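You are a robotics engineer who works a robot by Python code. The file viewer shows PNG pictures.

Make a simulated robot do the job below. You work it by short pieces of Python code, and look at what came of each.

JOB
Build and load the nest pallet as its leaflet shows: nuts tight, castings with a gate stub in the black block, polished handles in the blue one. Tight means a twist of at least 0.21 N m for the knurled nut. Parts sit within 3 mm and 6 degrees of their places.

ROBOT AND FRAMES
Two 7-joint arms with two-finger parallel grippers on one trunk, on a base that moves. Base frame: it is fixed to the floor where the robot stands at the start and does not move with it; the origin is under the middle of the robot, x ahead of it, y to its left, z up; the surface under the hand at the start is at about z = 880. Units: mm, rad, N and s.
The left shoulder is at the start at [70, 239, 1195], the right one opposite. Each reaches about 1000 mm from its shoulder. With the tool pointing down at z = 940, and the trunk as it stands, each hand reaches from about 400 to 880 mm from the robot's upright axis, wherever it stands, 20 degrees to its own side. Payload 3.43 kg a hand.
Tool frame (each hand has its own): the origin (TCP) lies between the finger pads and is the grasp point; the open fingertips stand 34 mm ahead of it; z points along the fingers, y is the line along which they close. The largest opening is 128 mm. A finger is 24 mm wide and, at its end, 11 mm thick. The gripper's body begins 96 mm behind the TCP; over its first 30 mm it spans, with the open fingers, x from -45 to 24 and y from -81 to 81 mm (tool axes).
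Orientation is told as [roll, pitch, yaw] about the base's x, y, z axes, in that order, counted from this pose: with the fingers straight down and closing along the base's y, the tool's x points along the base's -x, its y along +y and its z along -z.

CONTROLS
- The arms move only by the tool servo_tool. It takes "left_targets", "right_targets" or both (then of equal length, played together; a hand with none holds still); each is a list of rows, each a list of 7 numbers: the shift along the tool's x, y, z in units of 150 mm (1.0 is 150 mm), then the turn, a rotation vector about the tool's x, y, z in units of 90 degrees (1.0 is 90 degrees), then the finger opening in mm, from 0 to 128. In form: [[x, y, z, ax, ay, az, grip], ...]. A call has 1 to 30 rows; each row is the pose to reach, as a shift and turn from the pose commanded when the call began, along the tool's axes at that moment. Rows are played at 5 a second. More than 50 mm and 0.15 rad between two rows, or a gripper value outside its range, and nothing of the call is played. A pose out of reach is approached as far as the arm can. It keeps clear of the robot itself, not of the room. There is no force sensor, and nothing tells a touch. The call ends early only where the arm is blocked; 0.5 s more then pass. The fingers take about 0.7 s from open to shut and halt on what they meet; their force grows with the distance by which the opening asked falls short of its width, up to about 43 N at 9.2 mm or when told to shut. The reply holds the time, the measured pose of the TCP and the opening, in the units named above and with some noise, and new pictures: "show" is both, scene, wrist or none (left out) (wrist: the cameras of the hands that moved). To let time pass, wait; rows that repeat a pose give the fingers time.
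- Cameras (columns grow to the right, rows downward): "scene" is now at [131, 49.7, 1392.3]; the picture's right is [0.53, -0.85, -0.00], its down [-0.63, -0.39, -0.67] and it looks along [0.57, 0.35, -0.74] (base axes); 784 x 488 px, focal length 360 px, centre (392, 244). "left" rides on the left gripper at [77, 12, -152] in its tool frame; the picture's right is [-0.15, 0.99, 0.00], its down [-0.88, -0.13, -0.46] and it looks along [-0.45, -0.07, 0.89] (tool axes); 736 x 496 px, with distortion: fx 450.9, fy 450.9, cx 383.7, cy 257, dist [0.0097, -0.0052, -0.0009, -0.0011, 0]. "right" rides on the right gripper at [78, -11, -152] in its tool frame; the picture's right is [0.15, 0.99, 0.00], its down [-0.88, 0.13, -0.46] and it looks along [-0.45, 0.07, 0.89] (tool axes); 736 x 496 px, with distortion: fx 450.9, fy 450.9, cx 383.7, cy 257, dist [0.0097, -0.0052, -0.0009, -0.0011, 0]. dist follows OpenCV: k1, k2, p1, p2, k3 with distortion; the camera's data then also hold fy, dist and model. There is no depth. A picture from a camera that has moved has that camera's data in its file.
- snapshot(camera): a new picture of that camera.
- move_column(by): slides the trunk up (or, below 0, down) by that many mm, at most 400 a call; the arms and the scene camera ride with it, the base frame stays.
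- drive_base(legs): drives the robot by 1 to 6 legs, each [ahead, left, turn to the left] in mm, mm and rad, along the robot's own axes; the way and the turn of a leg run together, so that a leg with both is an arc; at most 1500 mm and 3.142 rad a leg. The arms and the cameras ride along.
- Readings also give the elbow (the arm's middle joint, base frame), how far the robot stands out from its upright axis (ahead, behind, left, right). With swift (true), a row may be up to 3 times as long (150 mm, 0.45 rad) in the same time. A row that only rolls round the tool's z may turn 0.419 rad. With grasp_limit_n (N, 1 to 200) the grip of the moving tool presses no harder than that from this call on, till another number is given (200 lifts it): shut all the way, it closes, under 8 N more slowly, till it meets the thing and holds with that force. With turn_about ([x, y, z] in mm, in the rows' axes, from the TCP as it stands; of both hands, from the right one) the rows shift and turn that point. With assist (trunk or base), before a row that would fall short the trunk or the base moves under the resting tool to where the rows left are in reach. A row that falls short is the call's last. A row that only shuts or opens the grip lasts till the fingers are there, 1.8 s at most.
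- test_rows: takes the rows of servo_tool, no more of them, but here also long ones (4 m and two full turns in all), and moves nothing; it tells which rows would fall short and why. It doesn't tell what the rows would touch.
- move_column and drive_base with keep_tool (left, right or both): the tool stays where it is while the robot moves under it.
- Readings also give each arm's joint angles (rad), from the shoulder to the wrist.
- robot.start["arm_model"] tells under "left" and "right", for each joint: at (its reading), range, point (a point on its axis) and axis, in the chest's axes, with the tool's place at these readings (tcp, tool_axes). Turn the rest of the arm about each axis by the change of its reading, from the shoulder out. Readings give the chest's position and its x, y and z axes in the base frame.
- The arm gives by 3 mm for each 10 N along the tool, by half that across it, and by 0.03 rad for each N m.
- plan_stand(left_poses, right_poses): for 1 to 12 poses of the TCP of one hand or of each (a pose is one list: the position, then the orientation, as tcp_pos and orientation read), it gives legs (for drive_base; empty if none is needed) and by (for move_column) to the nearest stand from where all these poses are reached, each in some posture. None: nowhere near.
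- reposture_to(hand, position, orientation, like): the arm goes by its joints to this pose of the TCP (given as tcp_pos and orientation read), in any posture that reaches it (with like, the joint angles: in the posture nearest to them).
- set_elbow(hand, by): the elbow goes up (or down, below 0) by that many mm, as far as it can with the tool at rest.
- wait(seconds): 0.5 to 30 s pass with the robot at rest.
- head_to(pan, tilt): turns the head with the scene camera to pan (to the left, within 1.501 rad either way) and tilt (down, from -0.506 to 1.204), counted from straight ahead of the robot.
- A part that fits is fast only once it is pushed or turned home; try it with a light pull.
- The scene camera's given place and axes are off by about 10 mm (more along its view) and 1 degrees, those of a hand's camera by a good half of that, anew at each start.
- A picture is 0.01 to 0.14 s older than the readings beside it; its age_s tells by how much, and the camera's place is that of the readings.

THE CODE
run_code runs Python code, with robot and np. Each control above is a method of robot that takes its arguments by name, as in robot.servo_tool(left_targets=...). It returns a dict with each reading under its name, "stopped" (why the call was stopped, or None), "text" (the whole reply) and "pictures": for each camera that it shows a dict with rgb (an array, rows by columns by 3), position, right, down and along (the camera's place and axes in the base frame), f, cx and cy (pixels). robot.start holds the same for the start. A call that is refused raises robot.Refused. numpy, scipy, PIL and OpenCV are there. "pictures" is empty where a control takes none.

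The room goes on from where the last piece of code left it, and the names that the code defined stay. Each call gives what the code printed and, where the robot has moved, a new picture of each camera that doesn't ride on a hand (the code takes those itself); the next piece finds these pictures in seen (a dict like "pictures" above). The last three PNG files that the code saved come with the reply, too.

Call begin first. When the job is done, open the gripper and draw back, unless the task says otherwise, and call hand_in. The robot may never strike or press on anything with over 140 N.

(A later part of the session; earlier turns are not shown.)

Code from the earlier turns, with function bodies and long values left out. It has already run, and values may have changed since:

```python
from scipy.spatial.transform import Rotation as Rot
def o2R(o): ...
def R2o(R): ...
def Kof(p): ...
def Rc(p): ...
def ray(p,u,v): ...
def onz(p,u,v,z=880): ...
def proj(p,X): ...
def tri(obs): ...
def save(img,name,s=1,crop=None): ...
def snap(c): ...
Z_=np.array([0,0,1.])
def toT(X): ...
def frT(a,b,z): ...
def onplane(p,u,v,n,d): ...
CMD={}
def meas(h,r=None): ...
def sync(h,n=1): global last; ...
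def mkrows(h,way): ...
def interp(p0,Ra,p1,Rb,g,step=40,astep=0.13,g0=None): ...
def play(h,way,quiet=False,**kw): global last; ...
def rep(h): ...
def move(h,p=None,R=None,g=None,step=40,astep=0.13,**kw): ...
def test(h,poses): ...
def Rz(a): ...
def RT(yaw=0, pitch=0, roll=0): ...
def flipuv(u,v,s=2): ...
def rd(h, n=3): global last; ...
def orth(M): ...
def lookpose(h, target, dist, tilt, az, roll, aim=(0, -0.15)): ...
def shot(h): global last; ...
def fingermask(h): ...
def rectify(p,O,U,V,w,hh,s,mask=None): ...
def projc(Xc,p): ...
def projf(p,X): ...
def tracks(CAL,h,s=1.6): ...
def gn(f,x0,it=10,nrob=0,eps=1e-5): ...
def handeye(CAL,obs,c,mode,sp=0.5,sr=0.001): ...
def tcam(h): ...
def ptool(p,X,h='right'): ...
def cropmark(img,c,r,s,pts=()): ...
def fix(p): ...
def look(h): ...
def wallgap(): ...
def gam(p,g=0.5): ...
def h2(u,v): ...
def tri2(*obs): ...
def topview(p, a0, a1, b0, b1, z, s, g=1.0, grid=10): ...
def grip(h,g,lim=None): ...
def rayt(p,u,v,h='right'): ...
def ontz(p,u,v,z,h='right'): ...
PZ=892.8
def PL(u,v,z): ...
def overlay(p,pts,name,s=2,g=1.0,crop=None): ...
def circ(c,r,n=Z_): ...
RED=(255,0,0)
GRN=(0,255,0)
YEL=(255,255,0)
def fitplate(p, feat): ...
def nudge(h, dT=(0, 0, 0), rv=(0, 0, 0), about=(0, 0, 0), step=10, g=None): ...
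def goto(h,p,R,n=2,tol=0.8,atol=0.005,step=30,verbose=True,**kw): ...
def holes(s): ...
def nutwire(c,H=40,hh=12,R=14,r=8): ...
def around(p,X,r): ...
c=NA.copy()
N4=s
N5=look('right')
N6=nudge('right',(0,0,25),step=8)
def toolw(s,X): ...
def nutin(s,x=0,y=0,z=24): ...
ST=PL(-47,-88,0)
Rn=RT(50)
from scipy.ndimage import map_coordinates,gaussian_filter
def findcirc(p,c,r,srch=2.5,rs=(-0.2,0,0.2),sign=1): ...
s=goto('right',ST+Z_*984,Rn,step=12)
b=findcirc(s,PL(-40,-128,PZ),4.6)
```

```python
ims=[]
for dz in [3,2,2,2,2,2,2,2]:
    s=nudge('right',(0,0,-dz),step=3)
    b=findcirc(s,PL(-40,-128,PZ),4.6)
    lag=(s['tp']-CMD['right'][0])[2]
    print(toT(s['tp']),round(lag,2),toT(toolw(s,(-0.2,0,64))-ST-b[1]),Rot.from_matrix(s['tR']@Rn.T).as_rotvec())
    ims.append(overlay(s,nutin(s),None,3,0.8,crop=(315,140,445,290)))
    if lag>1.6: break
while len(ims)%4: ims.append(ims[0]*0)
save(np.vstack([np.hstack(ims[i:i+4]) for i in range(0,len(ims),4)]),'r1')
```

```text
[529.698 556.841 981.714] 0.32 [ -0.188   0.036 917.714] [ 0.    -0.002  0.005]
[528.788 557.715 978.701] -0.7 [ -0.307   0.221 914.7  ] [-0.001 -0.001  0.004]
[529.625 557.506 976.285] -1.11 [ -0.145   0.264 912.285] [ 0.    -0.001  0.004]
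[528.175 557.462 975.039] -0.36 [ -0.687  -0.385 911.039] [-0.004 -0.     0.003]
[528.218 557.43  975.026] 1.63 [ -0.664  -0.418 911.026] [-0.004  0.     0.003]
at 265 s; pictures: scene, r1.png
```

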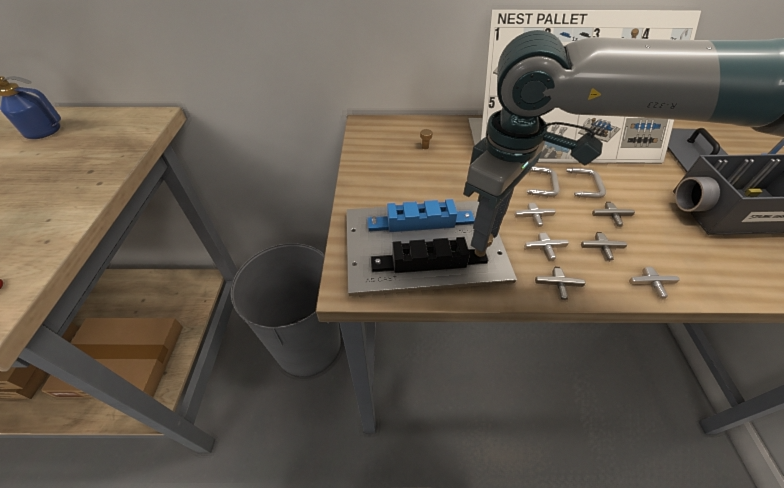

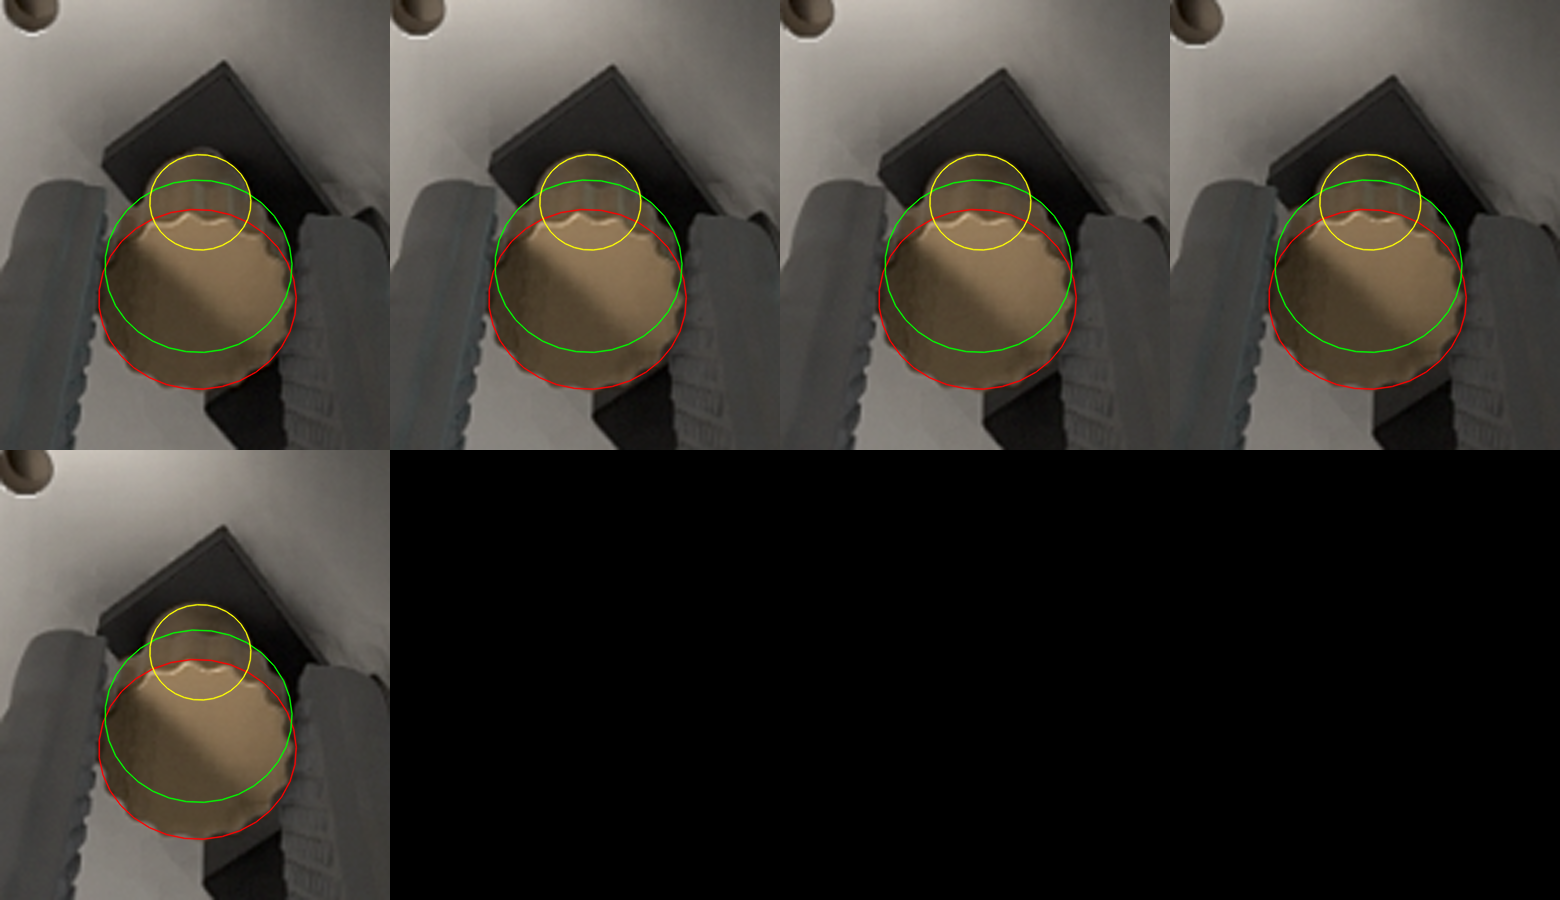

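```python
def flute(s,ztop=24,x=-0.2,y=0,nf=None):
    g=s['rgb'].astype(float); g=gaussian_filter(g[...,0]-g[...,2]*0.6,0.5)
    t=np.linspace(0,2*np.pi,360,endpoint=False); prof=0
    for r in (12.8,13.2,13.6):
        uv=ptool(s,np.stack([x+r*np.cos(t),y+r*np.sin(t),ztop+0*t],1)); prof=prof+map_coordinates(g,[uv[:,1],uv[:,0]],order=1)
    prof=prof-gaussian_filter(prof,12,mode='wrap')
    F=np.fft.rfft(prof)
    if nf is None: return np.abs(F[12:24]).round()
    return round(float(-np.angle(F[nf],deg=True)/nf),1),int(abs(F[nf]))
print(flute(s),flute(N6))
YAW=50.0
def spin(h,deg,dz,g=None,rstep=18):
    global YAW
    p,R,g0=CMD[h]; n=int(np.ceil(abs(deg)/rstep))
    way=[(p+Z_*dz*k/n,Rz(np.deg2rad(deg)*k/n)@R,g0 if g is None else g) for k in range(1,n+1)]
    r=play(h,way,quiet=True); YAW+=deg; return r
def nutstat(s,nf=16):
    e=s['tp']-CMD['right'][0]; ea=Rot.from_matrix(s['tR']@CMD['right'][1].T).as_rotvec()
    print('yaw',round(YAW),'z %.2f'%s['tp'][2],'xy',toT(s['tp']-ST)[:2],'lag',toT(e),'alag',ea*1000,'q7',s['q'][6],'gap',s['gap'],flute(s,nf=nf))
ims=[]
for k in range(6):
    r=spin('right',-52,-1.25*52/360); s=look('right'); nutstat(s)
    ims.append(overlay(s,nutin(s),None,3,0.8,crop=(315,140,445,290)))
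    if r['stopped']: break
def sheet(ims,n=4,name='r1'):
    ims=list(ims)
    while len(ims)%n: ims.append(ims[0]*0)
    save(np.vstack([np.hstack(ims[i:i+n]) for i in range(0,len(ims),n)]),name)
sheet(ims,3)
```

```text
[ 594.  469.  364. 2988. 3204. 1013.  934.  274.  424.  113.  245.  281.] [ 406.  808.  715. 1003.  953. 1129.  361.  396.  755.  158.  282.   68.]
yaw -2 z 974.40 xy [-1.047  0.559] lag [-0.143 -0.907  1.186] alag [-2.537  0.022 -6.673] q7 -1.751 gap 27.6 (-11.1, 1626)
yaw -54 z 974.01 xy [0.154 0.783] lag [ 1.058 -0.683  0.977] alag [ 0.728 -0.177 -6.097] q7 -0.843 gap 27.6 (10.1, 4719)
yaw -106 z 973.11 xy [0.574 1.071] lag [ 1.479 -0.395  0.256] alag [-0.146  2.48  -9.837] q7 0.068 gap 27.6 (10.2, 4096)
yaw -158 z 973.52 xy [-0.067  0.57 ] lag [ 0.837 -0.896  0.845] alag [ 0.878  2.521 -6.791] q7 0.974 gap 27.6 (1.5, 612)
yaw -210 z 973.36 xy [ 1.304 -0.388] lag [ 2.208 -1.855  0.866] alag [ 0.572  1.435 -2.449] q7 1.876 gap 27.6 (10.2, 4151)
yaw -262 z 974.05 xy [ 0.092 -0.098] lag [ 0.997 -1.565  1.736] alag [ 1.632 -0.005 -8.44 ] q7 2.787 gap 27.6 (10.9, 5682)
at 275 s; pictures: scene, r1.png
```

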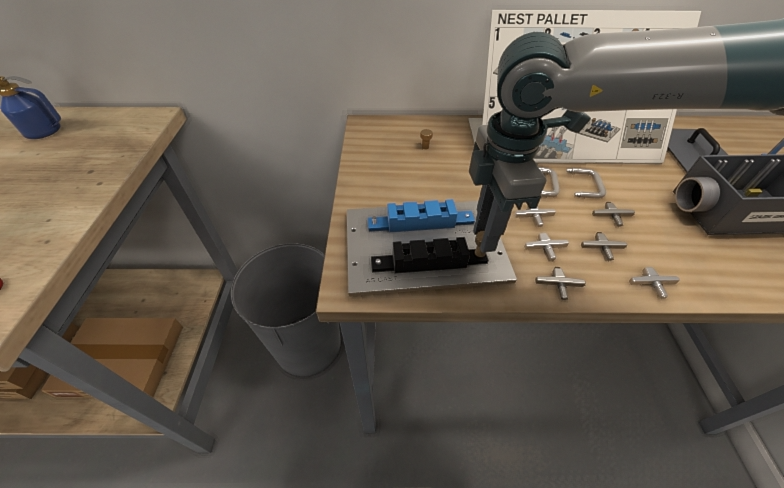

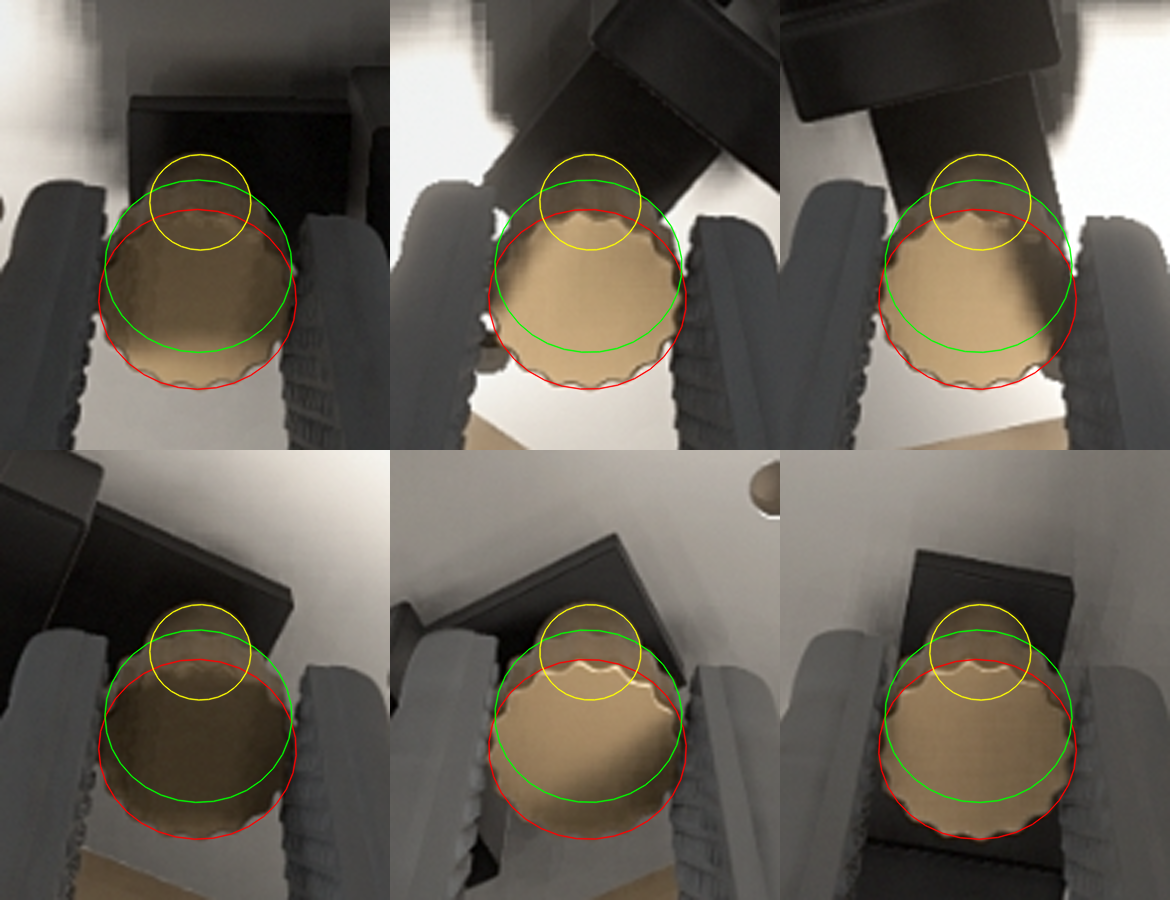

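```python
for dz in [1.5,1.5,1.0]:
    s=nudge('right',(0,0,dz),step=3); nutstat(s)
a=overlay(s,nutin(s),None,3,0.8,crop=(315,140,445,290))
s=nudge('right',(0,0,-3),step=3); nutstat(s)
sheet([a,overlay(s,nutin(s),None,3,0.8,crop=(315,140,445,290))],2)
```

```text
yaw -262 z 974.07 xy [ 0.186 -0.116] lag [ 1.09  -1.583  0.254] alag [ 1.44   0.636 -8.306] q7 2.786 gap 27.6 (10.9, 5868)
yaw -262 z 973.71 xy [0.076 0.07 ] lag [ 0.98  -1.396 -1.599] alag [-0.773 -0.254 -6.031] q7 2.786 gap 27.6 (10.9, 5650)
yaw -262 z 973.69 xy [0.105 0.025] lag [ 1.009 -1.442 -2.625] alag [ 0.567  1.085 -4.085] q7 2.786 gap 27.6 (10.9, 5463)
yaw -262 z 973.69 xy [0.083 0.043] lag [ 0.987 -1.424  0.372] alag [ 0.628  0.933 -4.088] q7 2.782 gap 27.6 (11.0, 5431)
at 279 s; pictures: scene, r1.png
```

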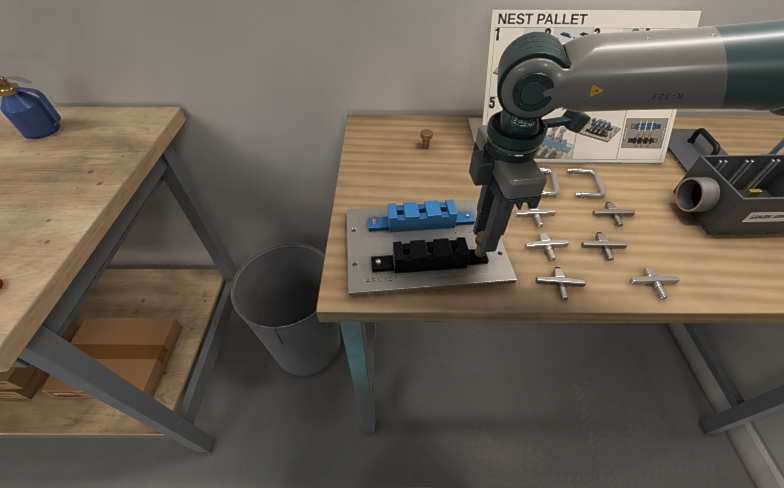

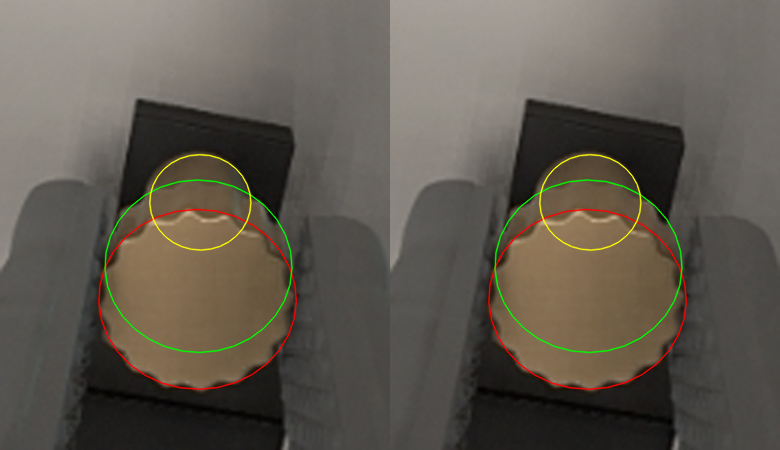

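```python
def stroke(lim=8,top=55,bot=-265,pitch=1.25,parts=2):
    grip('right',40)
    r=spin('right',top-YAW,0,rstep=22)
    if r['stopped']: return None
    s0=look('right')
    # recentre the command on the stud if the hand is off
    grip('right',0,lim); s1=look('right'); nutstat(s1); out=[s1]
    for k in range(parts):
        d=(bot-top)/parts
        r=spin('right',d,pitch*d/360); s2=look('right'); nutstat(s2); out.append(s2)
        if r['stopped']: return None
    return out
LOG=[]
for i in range(4):
    o=stroke(); LOG.append(o)
    if o is None: break
sheet([overlay(s,nutin(s),None,2.5,0.8,crop=(315,140,445,290)) for j in (0,2) for o in LOG if o for s in [o[j]]],4)
```

```text
gap 39.6
gap 27.5
yaw 55 z 971.67 xy [0.589 0.336] lag [ 1.493 -1.13  -1.642] alag [ 1.044  0.144 -0.386] q7 -2.749 gap 27.5 (10.3, 2063)
yaw -105 z 971.20 xy [-0.805  0.154] lag [ 0.099 -1.312 -1.563] alag [-1.766  2.334 -6.363] q7 0.047 gap 27.5 (-10.0, 1720)
yaw -265 z 971.36 xy [0.69  0.885] lag [ 1.594 -0.581 -0.847] alag [ 3.872  0.501 -1.247] q7 2.831 gap 27.5 (-9.2, 4234)
gap 39.6
gap 27.8
yaw 55 z 971.53 xy [0.149 0.796] lag [ 1.053 -0.671 -0.67 ] alag [ 0.6   -0.608 -4.921] q7 -2.744 gap 27.8 (-5.3, 4147)
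yaw -105 z 971.42 xy [1.05  1.069] lag [ 1.954 -0.397 -0.226] alag [ 0.962  1.354 -2.025] q7 0.045 gap 27.8 (-5.2, 4565)
yaw -265 z 969.89 xy [ 0.431 -0.207] lag [ 1.335 -1.674 -1.205] alag [-1.843 -3.259 -8.552] q7 2.838 gap 27.8 (-5.0, 5321)
gap 39.8
gap 28.0
yaw 55 z 969.01 xy [0.138 0.439] lag [ 1.043 -1.028 -2.086] alag [-0.374  1.882 -6.573] q7 -2.742 gap 28.0 (-1.0, 3627)
yaw -105 z 968.55 xy [-0.144 -0.193] lag [ 0.76  -1.66  -1.989] alag [ -0.83    3.526 -10.335] q7 0.051 gap 28.0 (-0.2, 4114)
yaw -265 z 967.45 xy [ 0.345 -0.533] lag [ 1.249 -1.999 -2.533] alag [ 6.738 -0.19  -1.106] q7 2.833 gap 28.0 (-0.2, 5515)
gap 39.6
gap 27.8
yaw 55 z 969.30 xy [0.802 1.154] lag [ 1.707 -0.313 -0.676] alag [ 0.501  1.013 -6.786] q7 -2.744 gap 27.8 (1.0, 2712)
yaw -105 z 969.02 xy [0.442 0.121] lag [ 1.347 -1.345 -0.401] alag [-5.21   3.048 -6.449] q7 0.047 gap 27.8 (5.1, 1569)
yaw -265 z 966.77 xy [-0.648  1.218] lag [ 0.256 -0.248 -2.096] alag [ 1.104  0.086 -3.467] q7 2.836 gap 27.6 (-2.9, 4964)
at 336 s; pictures: scene, r1.png
```

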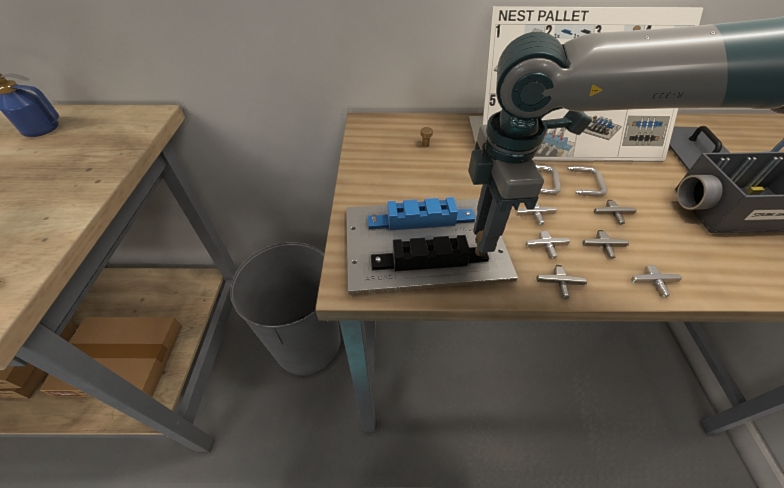

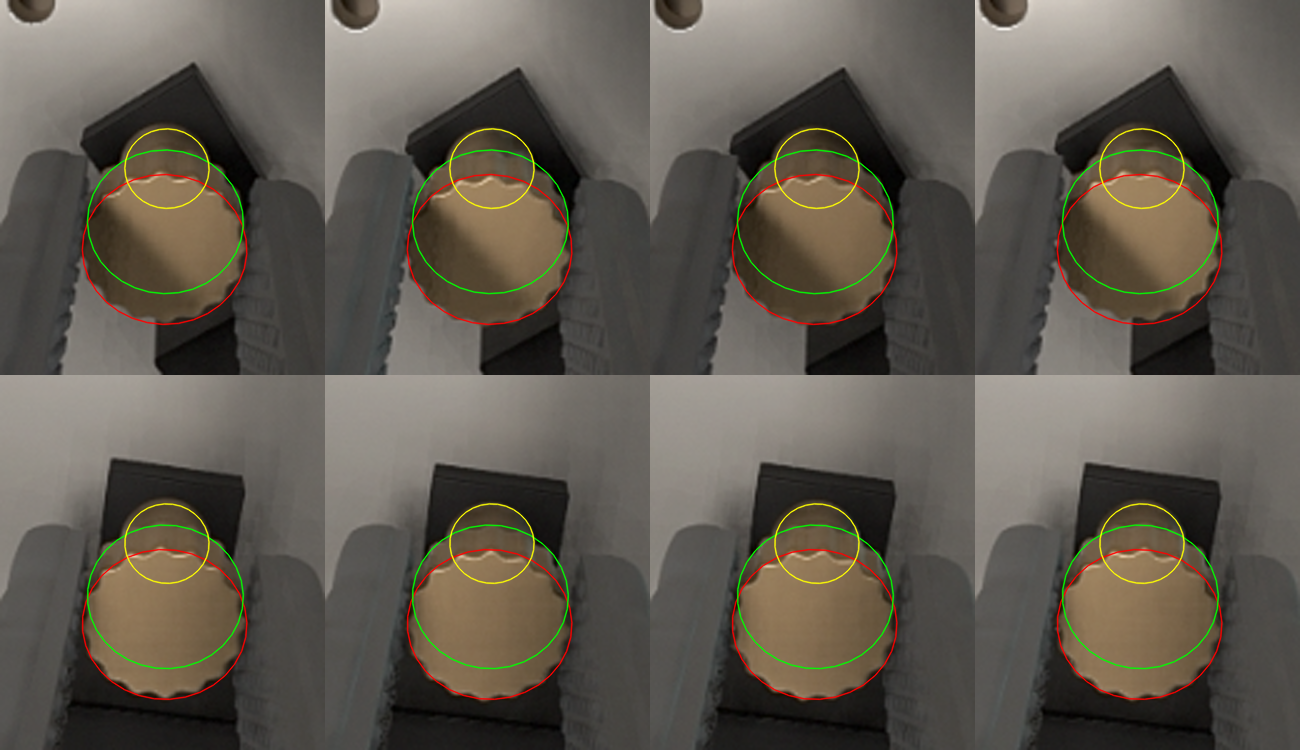

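```python
grip('right',40); nudge('right',(0,0,1.2))
o=stroke(parts=6); LOG.append(o)
sheet([overlay(s,nutin(s),None,2.5,0.8,crop=(315,140,445,290)) for s in o],4)
```

```text
gap 39.7
gap 39.7
gap 27.7
yaw 55 z 969.25 xy [-0.323 -0.258] lag [ 0.581 -1.725 -0.816] alag [ 0.172 -2.902 -3.476] q7 -2.742 gap 27.7 (0.5, 4480)
yaw 2 z 969.36 xy [-0.46  -0.071] lag [ 0.445 -1.537 -0.528] alag [ 1.776 -2.543 -0.771] q7 -1.819 gap 27.7 (-3.7, 865)
yaw -52 z 968.13 xy [ 0.618 -0.068] lag [ 1.522 -1.534 -1.566] alag [-1.419  0.184 -2.284] q7 -0.888 gap 27.9 (6.5, 2300)
yaw -105 z 968.47 xy [-0.416  0.496] lag [ 0.488 -0.971 -1.047] alag [-2.806  3.938  0.584] q7 0.038 gap 27.5 (3.5, 4101)
yaw -158 z 968.74 xy [1.331 0.395] lag [ 2.235 -1.072 -0.589] alag [-0.623  0.987 -2.309] q7 0.972 gap 27.5 (-11.2, 200)
yaw -212 z 969.12 xy [0.052 0.452] lag [ 0.956 -1.014 -0.027] alag [ 2.553 -1.684 -3.764] q7 1.904 gap 27.5 (-9.0, 3199)
yaw -265 z 968.83 xy [-0.273 -0.009] lag [ 0.631 -1.475 -0.124] alag [ 1.309 -1.236  1.291] q7 2.829 gap 27.5 (6.4, 5756)
at 356 s; pictures: scene, r1.png
```

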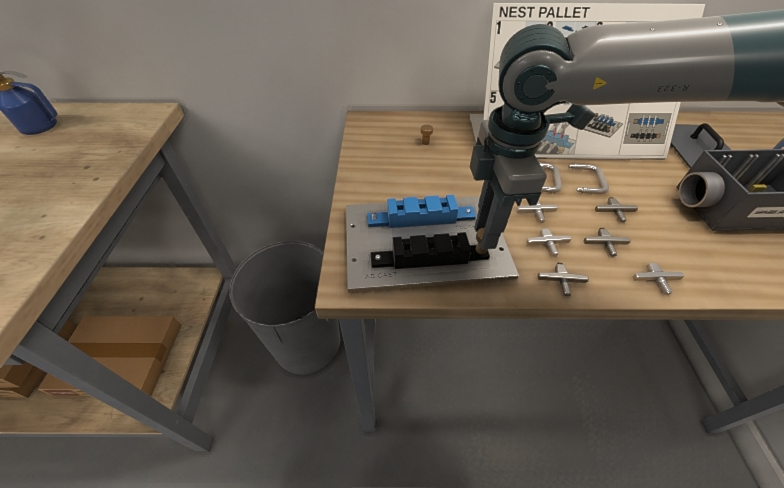

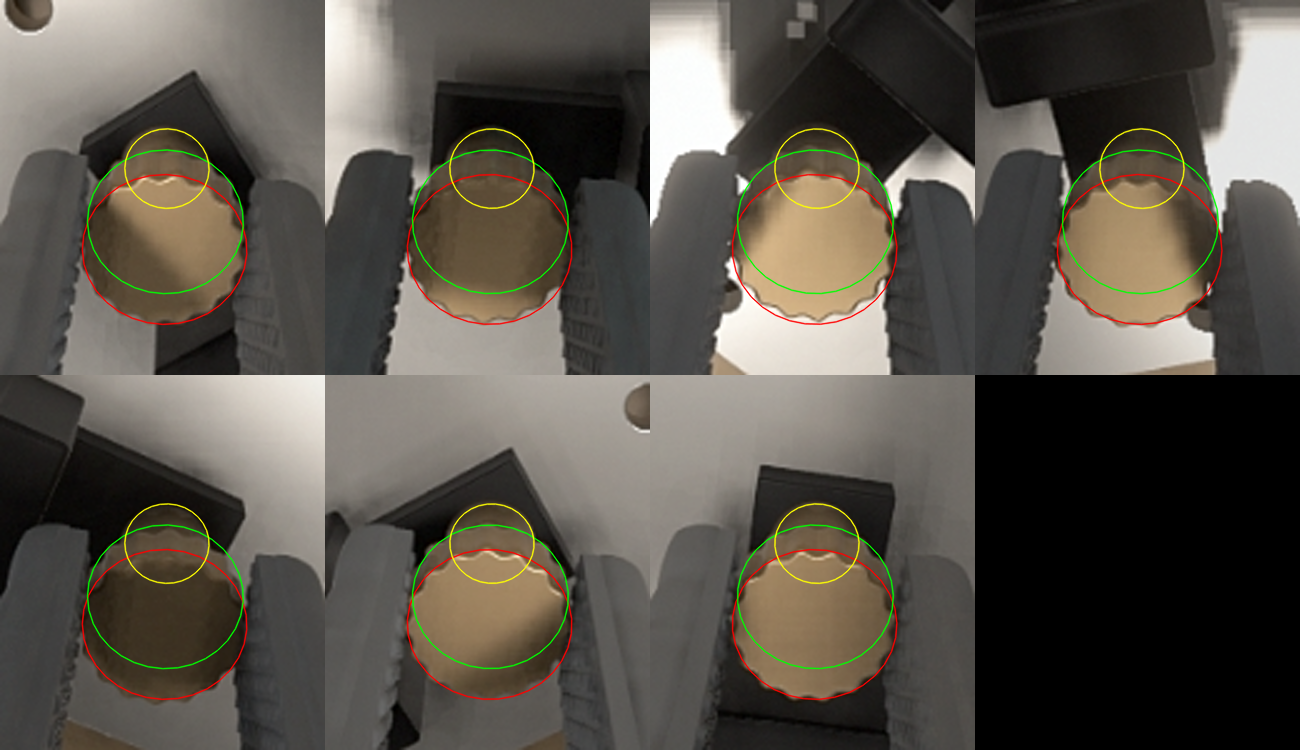

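```python
grip('right',44); nudge('right',(0,0,60),step=20)
spin('right',-YAW,0,rstep=22)
for pose in [(frT(500,540,1000),RT(15,50)),(frT(515,500,1000),RT(60,50)),(frT(528,490,1000),RT(80,55))]:
    test('right',[pose])
```

```text
gap 43.8
right hand would fall short: row 2 (row 2: joint 4 at its end (1 is at the shoulder); short by 14.0 mm and 0.262 rad; the last pose is in reach with the trunk moved by 150.0 mm; with assist the robot looks for a place from which the rows are in reach)
right hand would fall short: row 2 (row 2: joint 7 at its end (1 is at the shoulder); short by 4.0 mm and 0.087 rad; another posture of the arm reaches the last pose; with assist the robot looks for a place from which the rows are in reach)
right hand would fall short: row 3 (row 3: joint 7 at its end (1 is at the shoulder); short by 24.0 mm and 0.524 rad; another posture of the arm reaches the last pose; with assist the robot looks for a place from which the rows are in reach)
at 363 s; pictures: scene
```

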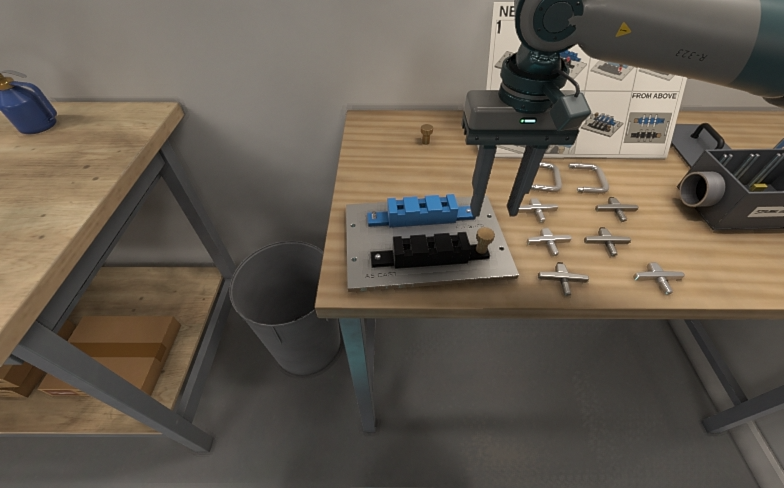

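```python
pose=(frT(528,505,985),RT(0,0,58)); r=test('right',[pose])
if 'every row' in r['text']:
    move('right',*pose,step=20); s=look('right'); V1=s
    top=ST+Z_*940.8
    def nutw(top): return [(circ(top,14),RED),(circ(top-Z_*12,14),GRN),(circ(top-Z_*40,8.5),YEL)]
    cr=around(s,top-Z_*20,70)
    save(np.hstack([overlay(s,[],None,5,0.6,crop=cr),overlay(s,nutw(top),None,5,0.6,crop=cr)]),'r1'); save(s,'r2',1)
```

```text
every row is in reach
right pos [327.6 653.5 984.3] T [529.598 503.895 984.3  ] err [ 1.878 -0.498 -0.7  ] aerr [ 0.005  0.004 -0.007] gap 43.8 q [1.065, 1.133, -1.129, 1.929, -0.932, 0.983, -2.637]
at 366 s; pictures: scene, r1.png, r2.png
```

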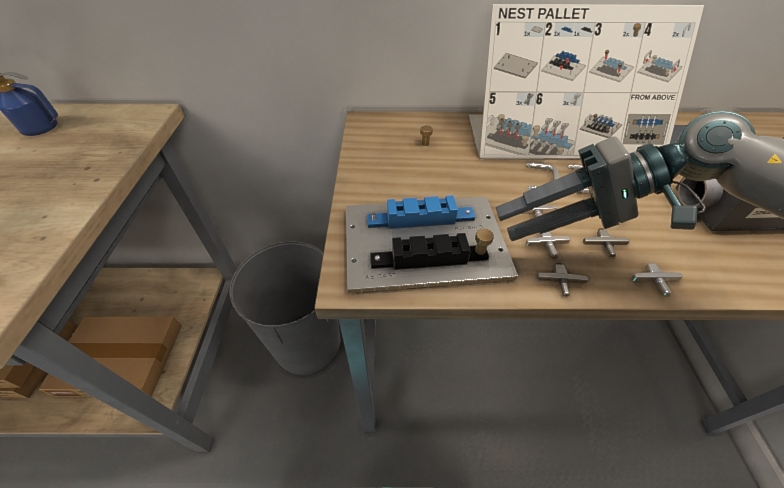

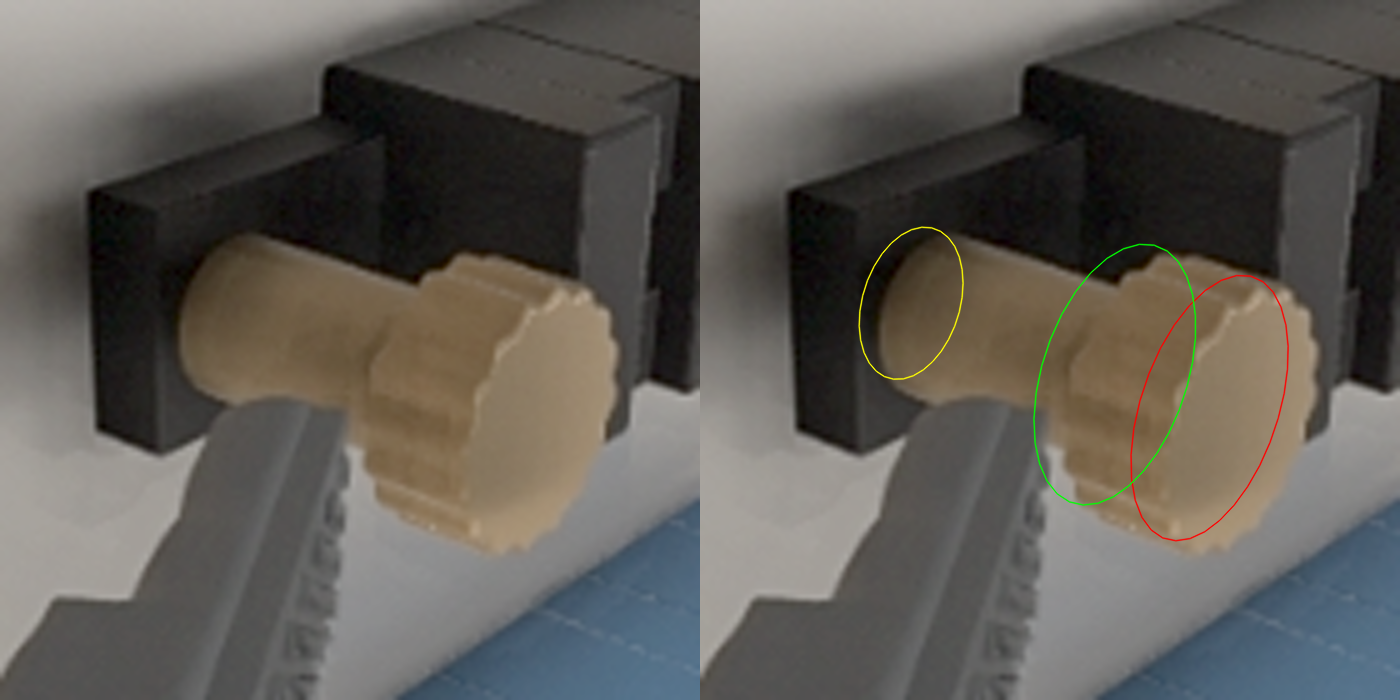

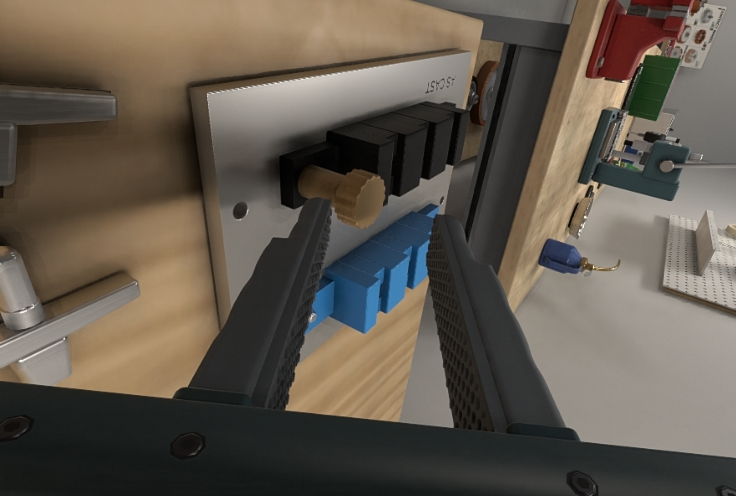

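```python
def rect(u0,u1,v0,v1,z): return np.array([PL(u0,v0,z),PL(u1,v0,z),PL(u1,v1,z),PL(u0,v1,z),PL(u0,v0,z)])
def blockw(u): return [(rect(u-14,u+14,-100,100,PZ),GRN),(rect(u-14,u+14,-100,100,PZ+8),RED),(rect(u-20,u+20,-62,62,PZ+35),YEL)]
platew=lambda:[(rect(-98,98,-140,140,PZ),(0,255,255))]+[(circ(PL(u,v,PZ),4.6),(0,255,255)) for u in (-40,40) for v in (-128,128)]
overlay(V1,blockw(-47)+blockw(47)+platew(),'r1',6,0.6,crop=(180,70,440,240))
for k,uv in dict(lugb=(90,190),lugt=(157,210),lugb2=(97,432),lugt2=(162,453),top=(587,137),bot=(325,70)).items():
    u,v=cr[0]+(uv[0]+.5)/5-.5,cr[1]+(uv[1]+.5)/5-.5
    n=PL(0,1,0)-PL(0,0,0); X=onplane(V1,u,v,n,PL(0,-100 if 'lug' in k else -62,0)@n); print(k,(X-PL(0,0,0))@(PL(1,0,0)-PL(0,0,0)),X[2])
```

```text
lugb -61.24553062122473 894.9786562117832
lugt -61.512225365407666 904.1273550066032
lugb2 -33.728456608078474 894.6714020942446
lugt2 -34.29070883212678 904.099808023125
top -67.24031212144665 931.0598233312675
bot -66.30794254348342 895.2334404579395
at 366 s; pictures: r1.png
```

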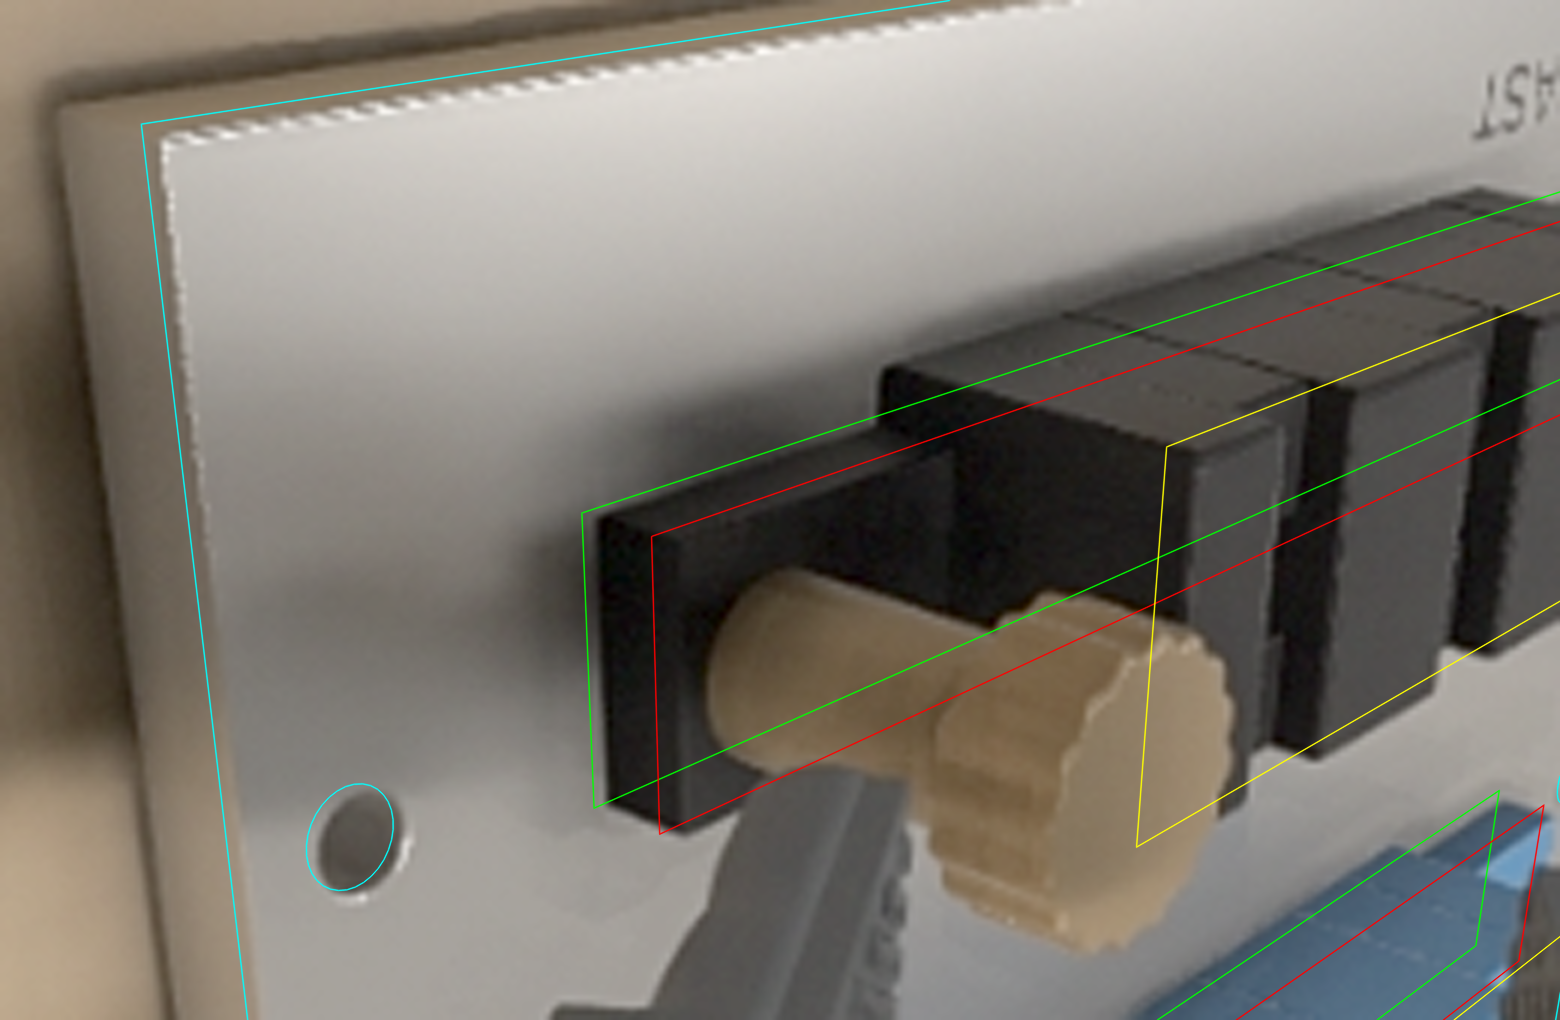

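```python
PZ=893.3
move('right',ST+Z_*1020,RT(0),step=25,quiet=True); YAW=0
spin('right',-200,0,rstep=22)
grip('right',42)
s=goto('right',ST+Z_*967.5,RT(-200),step=12)
def alag(s): return Rot.from_matrix(s['tR']@CMD['right'][1].T).as_rotvec()[2]*1000
base=[]
for k in range(6):
    spin('right',-3,0); s=look('right'); base.append(alag(s))
print('free',np.round(base,1),np.mean(base))
grip('right',0,16); s=look('right'); nutstat(s); ims=[overlay(s,nutin(s),None,2.5,0.8,crop=(315,140,445,290))]
for k in range(14):
    spin('right',-3,0); s=look('right'); print(round(YAW),'alag %.1f'%alag(s),flute(s,nf=16),s['gap'],toT(s['tp']-CMD['right'][0]))
    if k%2: ims.append(overlay(s,nutin(s),None,2.5,0.8,crop=(315,140,445,290)))
sheet(ims,4)
```

```text
gap 41.2
right at [528.377 557.318 967.236] err [-0.124  0.129 -0.264] aerr [-2.575  3.173  4.572] it 2 off [-1.302  0.924  1.128] gap 41.2
free [-3.1 -7.6 -0.5 -1.7 -1.8 -5.5] -3.3715170350418795
gap 27.7
yaw -218 z 966.64 xy [ 0.68  -0.238] lag [ 1.202 -1.203 -2.181] alag [-1.589  2.73  -4.717] q7 2.016 gap 27.7 (7.5, 4210)
-221 alag -0.8 (5.2, 4711) 28.0 [ 0.118 -0.454 -1.261]
-224 alag 3.7 (1.8, 2691) 28.0 [ 1.457 -0.903 -1.694]
-227 alag -1.8 (-1.2, 2401) 27.9 [ 1.104 -0.796 -1.899]
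-230 alag -0.8 (-3.6, 4767) 28.0 [ 0.68  -0.032 -1.979]
-233 alag 4.3 (-6.4, 3240) 27.6 [ 0.352 -1.198 -2.343]
-236 alag 3.7 (-9.2, 3750) 27.5 [ 0.926 -0.464 -1.943]
-239 alag -2.0 (10.7, 4786) 27.5 [ 1.163 -0.558 -1.435]
-242 alag -3.0 (7.2, 2462) 27.6 [ 0.904 -0.966 -2.428]
-245 alag -2.6 (5.0, 5138) 27.6 [ 0.276 -0.289 -1.804]
-248 alag 2.1 (2.1, 2690) 27.5 [ 0.581 -1.062 -2.083]
-251 alag -2.6 (-0.9, 4703) 27.5 [ 0.55  -0.746 -1.539]
-254 alag -1.7 (-3.3, 5619) 27.6 [ 0.503 -0.06  -2.269]
-257 alag -1.0 (-6.3, 5291) 27.6 [ 0.264 -0.321 -1.619]
-260 alag 3.0 (-8.8, 5232) 27.5 [ 0.952 -0.36  -2.066]
at 404 s; pictures: scene, r1.png
```

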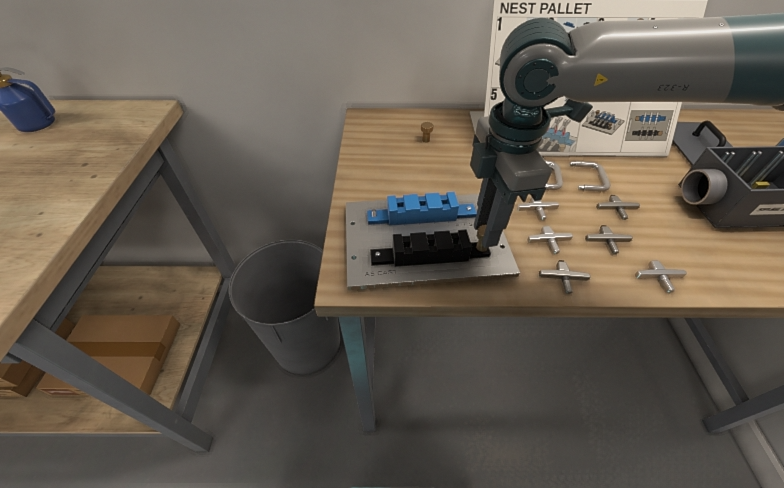

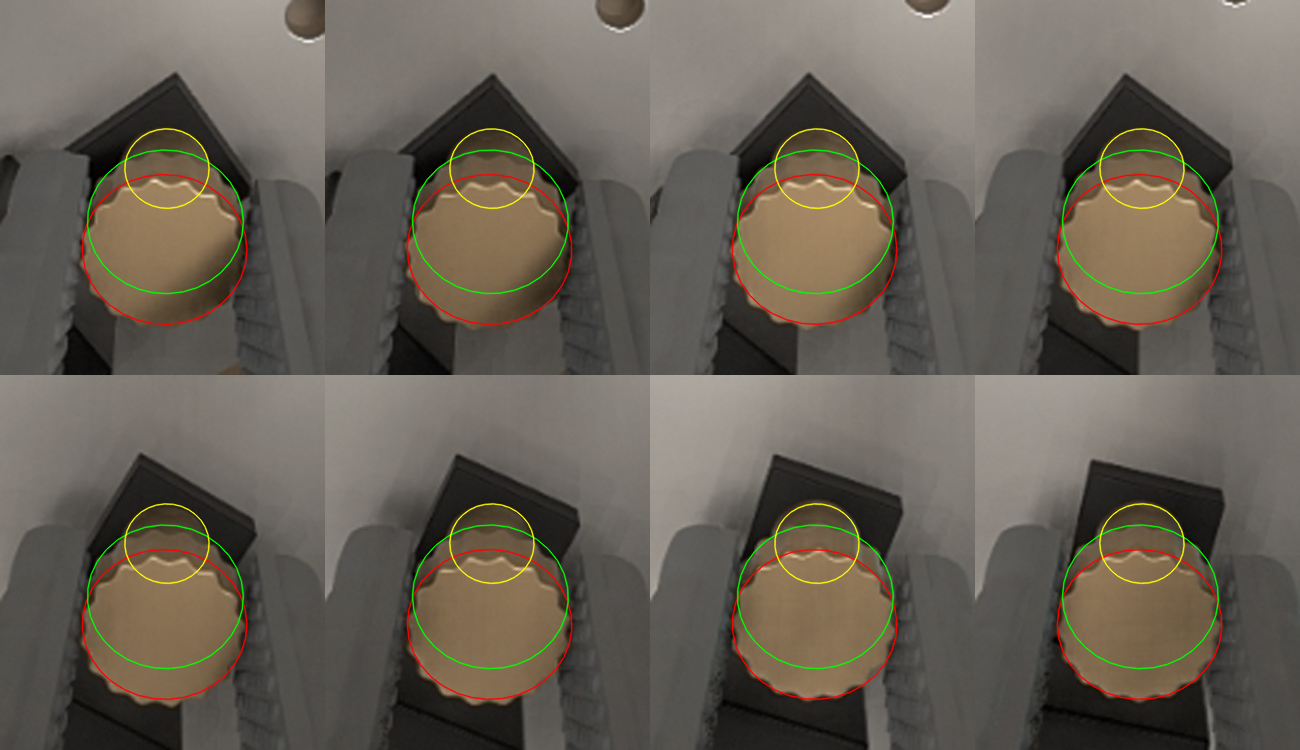

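```python
def tighten(lim,y0=-205,n=12,st=3,z=None):
    grip('right',42); spin('right',y0-YAW,0)
    if z is not None: nudge('right',(0,0,z))
    base=[]
    for k in range(5):
        spin('right',-st,0); s=look('right'); base.append(alag(s))
    print('free',np.round(base,1),np.mean(base))
    grip('right',0,lim); s=look('right'); nutstat(s); L=[]; ph=[]
    for k in range(n):
        spin('right',-st,0); s=look('right'); L.append(alag(s)); f=flute(s,nf=16)
        print(round(YAW),'alag %.1f'%L[-1],f,'nut angle %.1f'%((f[0]-YAW)%22.5),s['gap'],toT(s['tp']-CMD['right'][0]))
    print('mean lag',np.mean(L[2:]),'free',np.mean(base)); return s
s=tighten(28); save(s,'r1',1)
```

```text
gap 42.4
free [-2.1 -6.3 -2.  -0.5 -2.4] -2.6728516974900605
gap 27.3
yaw -220 z 968.02 xy [0.404 0.141] lag [ 0.926 -0.823 -0.81 ] alag [3.278 1.789 0.518] q7 2.047 gap 27.3 (7.7, 4657)
-223 alag 5.5 (5.6, 4335) nut angle 3.6 27.5 [ 0.456 -1.226 -1.338]
-226 alag 0.4 (2.9, 4927) nut angle 3.9 27.5 [ 1.313 -0.28  -1.492]
-229 alag 6.8 (1.6, 4902) nut angle 5.6 27.5 [ 0.903 -1.219 -1.596]
-232 alag 7.7 (0.6, 4324) nut angle 7.6 27.5 [ 1.107 -0.431 -0.972]
-235 alag 5.7 (-1.4, 3979) nut angle 8.6 27.3 [ 0.515 -1.276 -1.619]
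-238 alag 0.6 (-4.2, 3820) nut angle 8.8 27.5 [ 0.362 -1.852 -1.454]
-241 alag 5.2 (-7.2, 1890) nut angle 8.8 27.4 [ 1.059 -1.722 -1.195]
-244 alag 7.9 (-8.7, 4424) nut angle 10.3 27.4 [ 0.753 -1.115 -0.991]
-247 alag 1.9 (11.1, 4789) nut angle 10.6 27.2 [ 0.077 -0.967 -1.378]
-250 alag -1.6 (8.1, 3722) nut angle 10.6 27.4 [ 0.421 -1.218 -1.116]
-253 alag 4.8 (5.9, 5177) nut angle 11.4 27.5 [ 0.607 -0.824 -1.555]
-256 alag -2.6 (2.6, 3827) nut angle 11.1 27.5 [ 1.06  -0.935 -0.718]
mean lag 3.6200029822697326 free -2.6728516974900605
at 429 s; pictures: scene, r1.png
```

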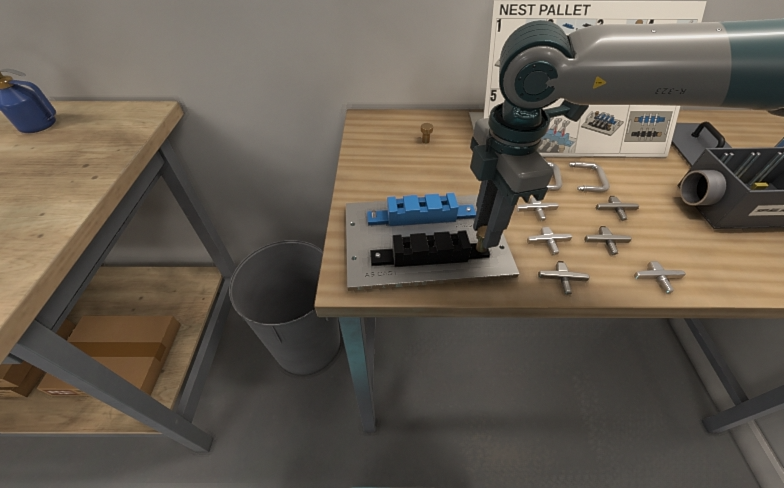

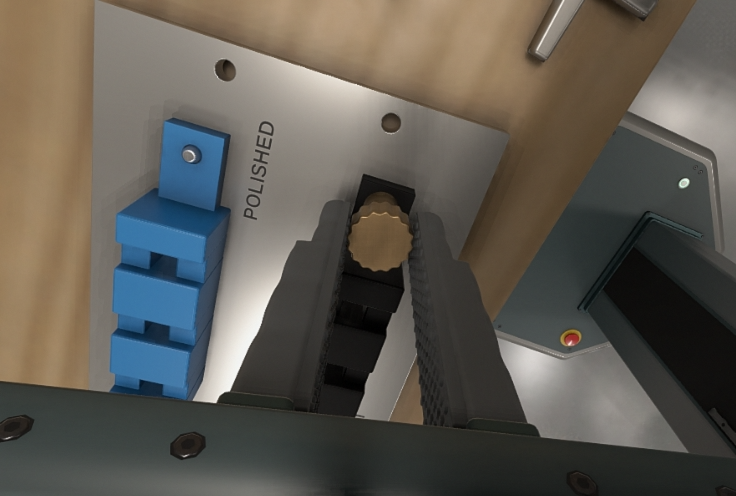

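```python
s=tighten(200,y0=-195,n=18); save(s,'r1',1)
print(findcirc(s,PL(-40,-128,PZ),4.6),findcirc(s,PL(40,-128,PZ),4.6))
```

```text
gap 42.3
free [-0.7 -4.  -0.9 -0.5 -0.3] -1.2585607044856197
gap 27.2
yaw -210 z 967.44 xy [-0.221  0.461] lag [ 0.301 -0.504 -1.381] alag [ 1.822 -4.642 -0.206] q7 1.878 gap 27.2 (3.7, 3996)
-213 alag 7.0 (3.7, 4722) nut angle 14.2 27.2 [ 0.708  0.066 -1.474]
-216 alag 3.8 (3.7, 4156) nut angle 17.2 27.2 [ 0.327 -0.249 -0.459]
-219 alag 6.1 (3.6, 4798) nut angle 20.1 27.2 [ 0.221 -0.477 -1.147]
-222 alag 2.9 (3.7, 4083) nut angle 0.7 27.2 [ 0.189 -0.004 -1.248]
-225 alag 5.3 (3.6, 4549) nut angle 3.6 27.2 [-0.4   -0.204 -0.384]
-228 alag 1.3 (3.1, 4953) nut angle 6.1 27.1 [ 0.309  0.136 -1.   ]
-231 alag 1.5 (2.0, 5296) nut angle 8.0 27.1 [ 0.713 -1.035 -0.852]
-234 alag 8.7 (1.4, 5259) nut angle 10.4 27.1 [ 1.189 -1.274 -0.686]
-237 alag 6.4 (0.6, 4644) nut angle 12.6 27.1 [ 0.818 -0.617 -0.964]
-240 alag 4.3 (-1.3, 5420) nut angle 13.7 27.1 [ 0.23  -0.453 -1.101]
-243 alag 3.7 (-4.3, 4850) nut angle 13.7 27.2 [ 0.601 -0.786 -1.094]
-246 alag 0.4 (-6.7, 5520) nut angle 14.3 27.2 [ 0.568 -0.602 -0.975]
-249 alag 5.3 (-8.8, 5386) nut angle 15.2 27.1 [ 0.533 -0.459 -1.699]
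-252 alag 2.6 (11.0, 4941) nut angle 15.5 27.1 [ 0.901 -0.282 -1.355]
-255 alag 8.8 (8.7, 5961) nut angle 16.2 27.3 [ 0.116 -0.553 -1.492]
-258 alag 3.3 (5.9, 5539) nut angle 16.4 27.3 [ 1.051 -0.293 -1.205]
-261 alag 2.8 (3.6, 5522) nut angle 17.1 27.3 [-0.197  0.108 -1.419]
-264 alag 3.9 (1.4, 5816) nut angle 17.9 27.2 [ 0.396 -0.284 -1.131]
mean lag 4.205919359948379 free -1.2585607044856197
(np.float64(0.7856742255319608), array([-0.2,  0.6,  0. ]), 4.6) (np.float64(0.7714065071916737), array([-0.3,  0.5,  0. ]), 4.6)
at 461 s; pictures: scene, r1.png
```

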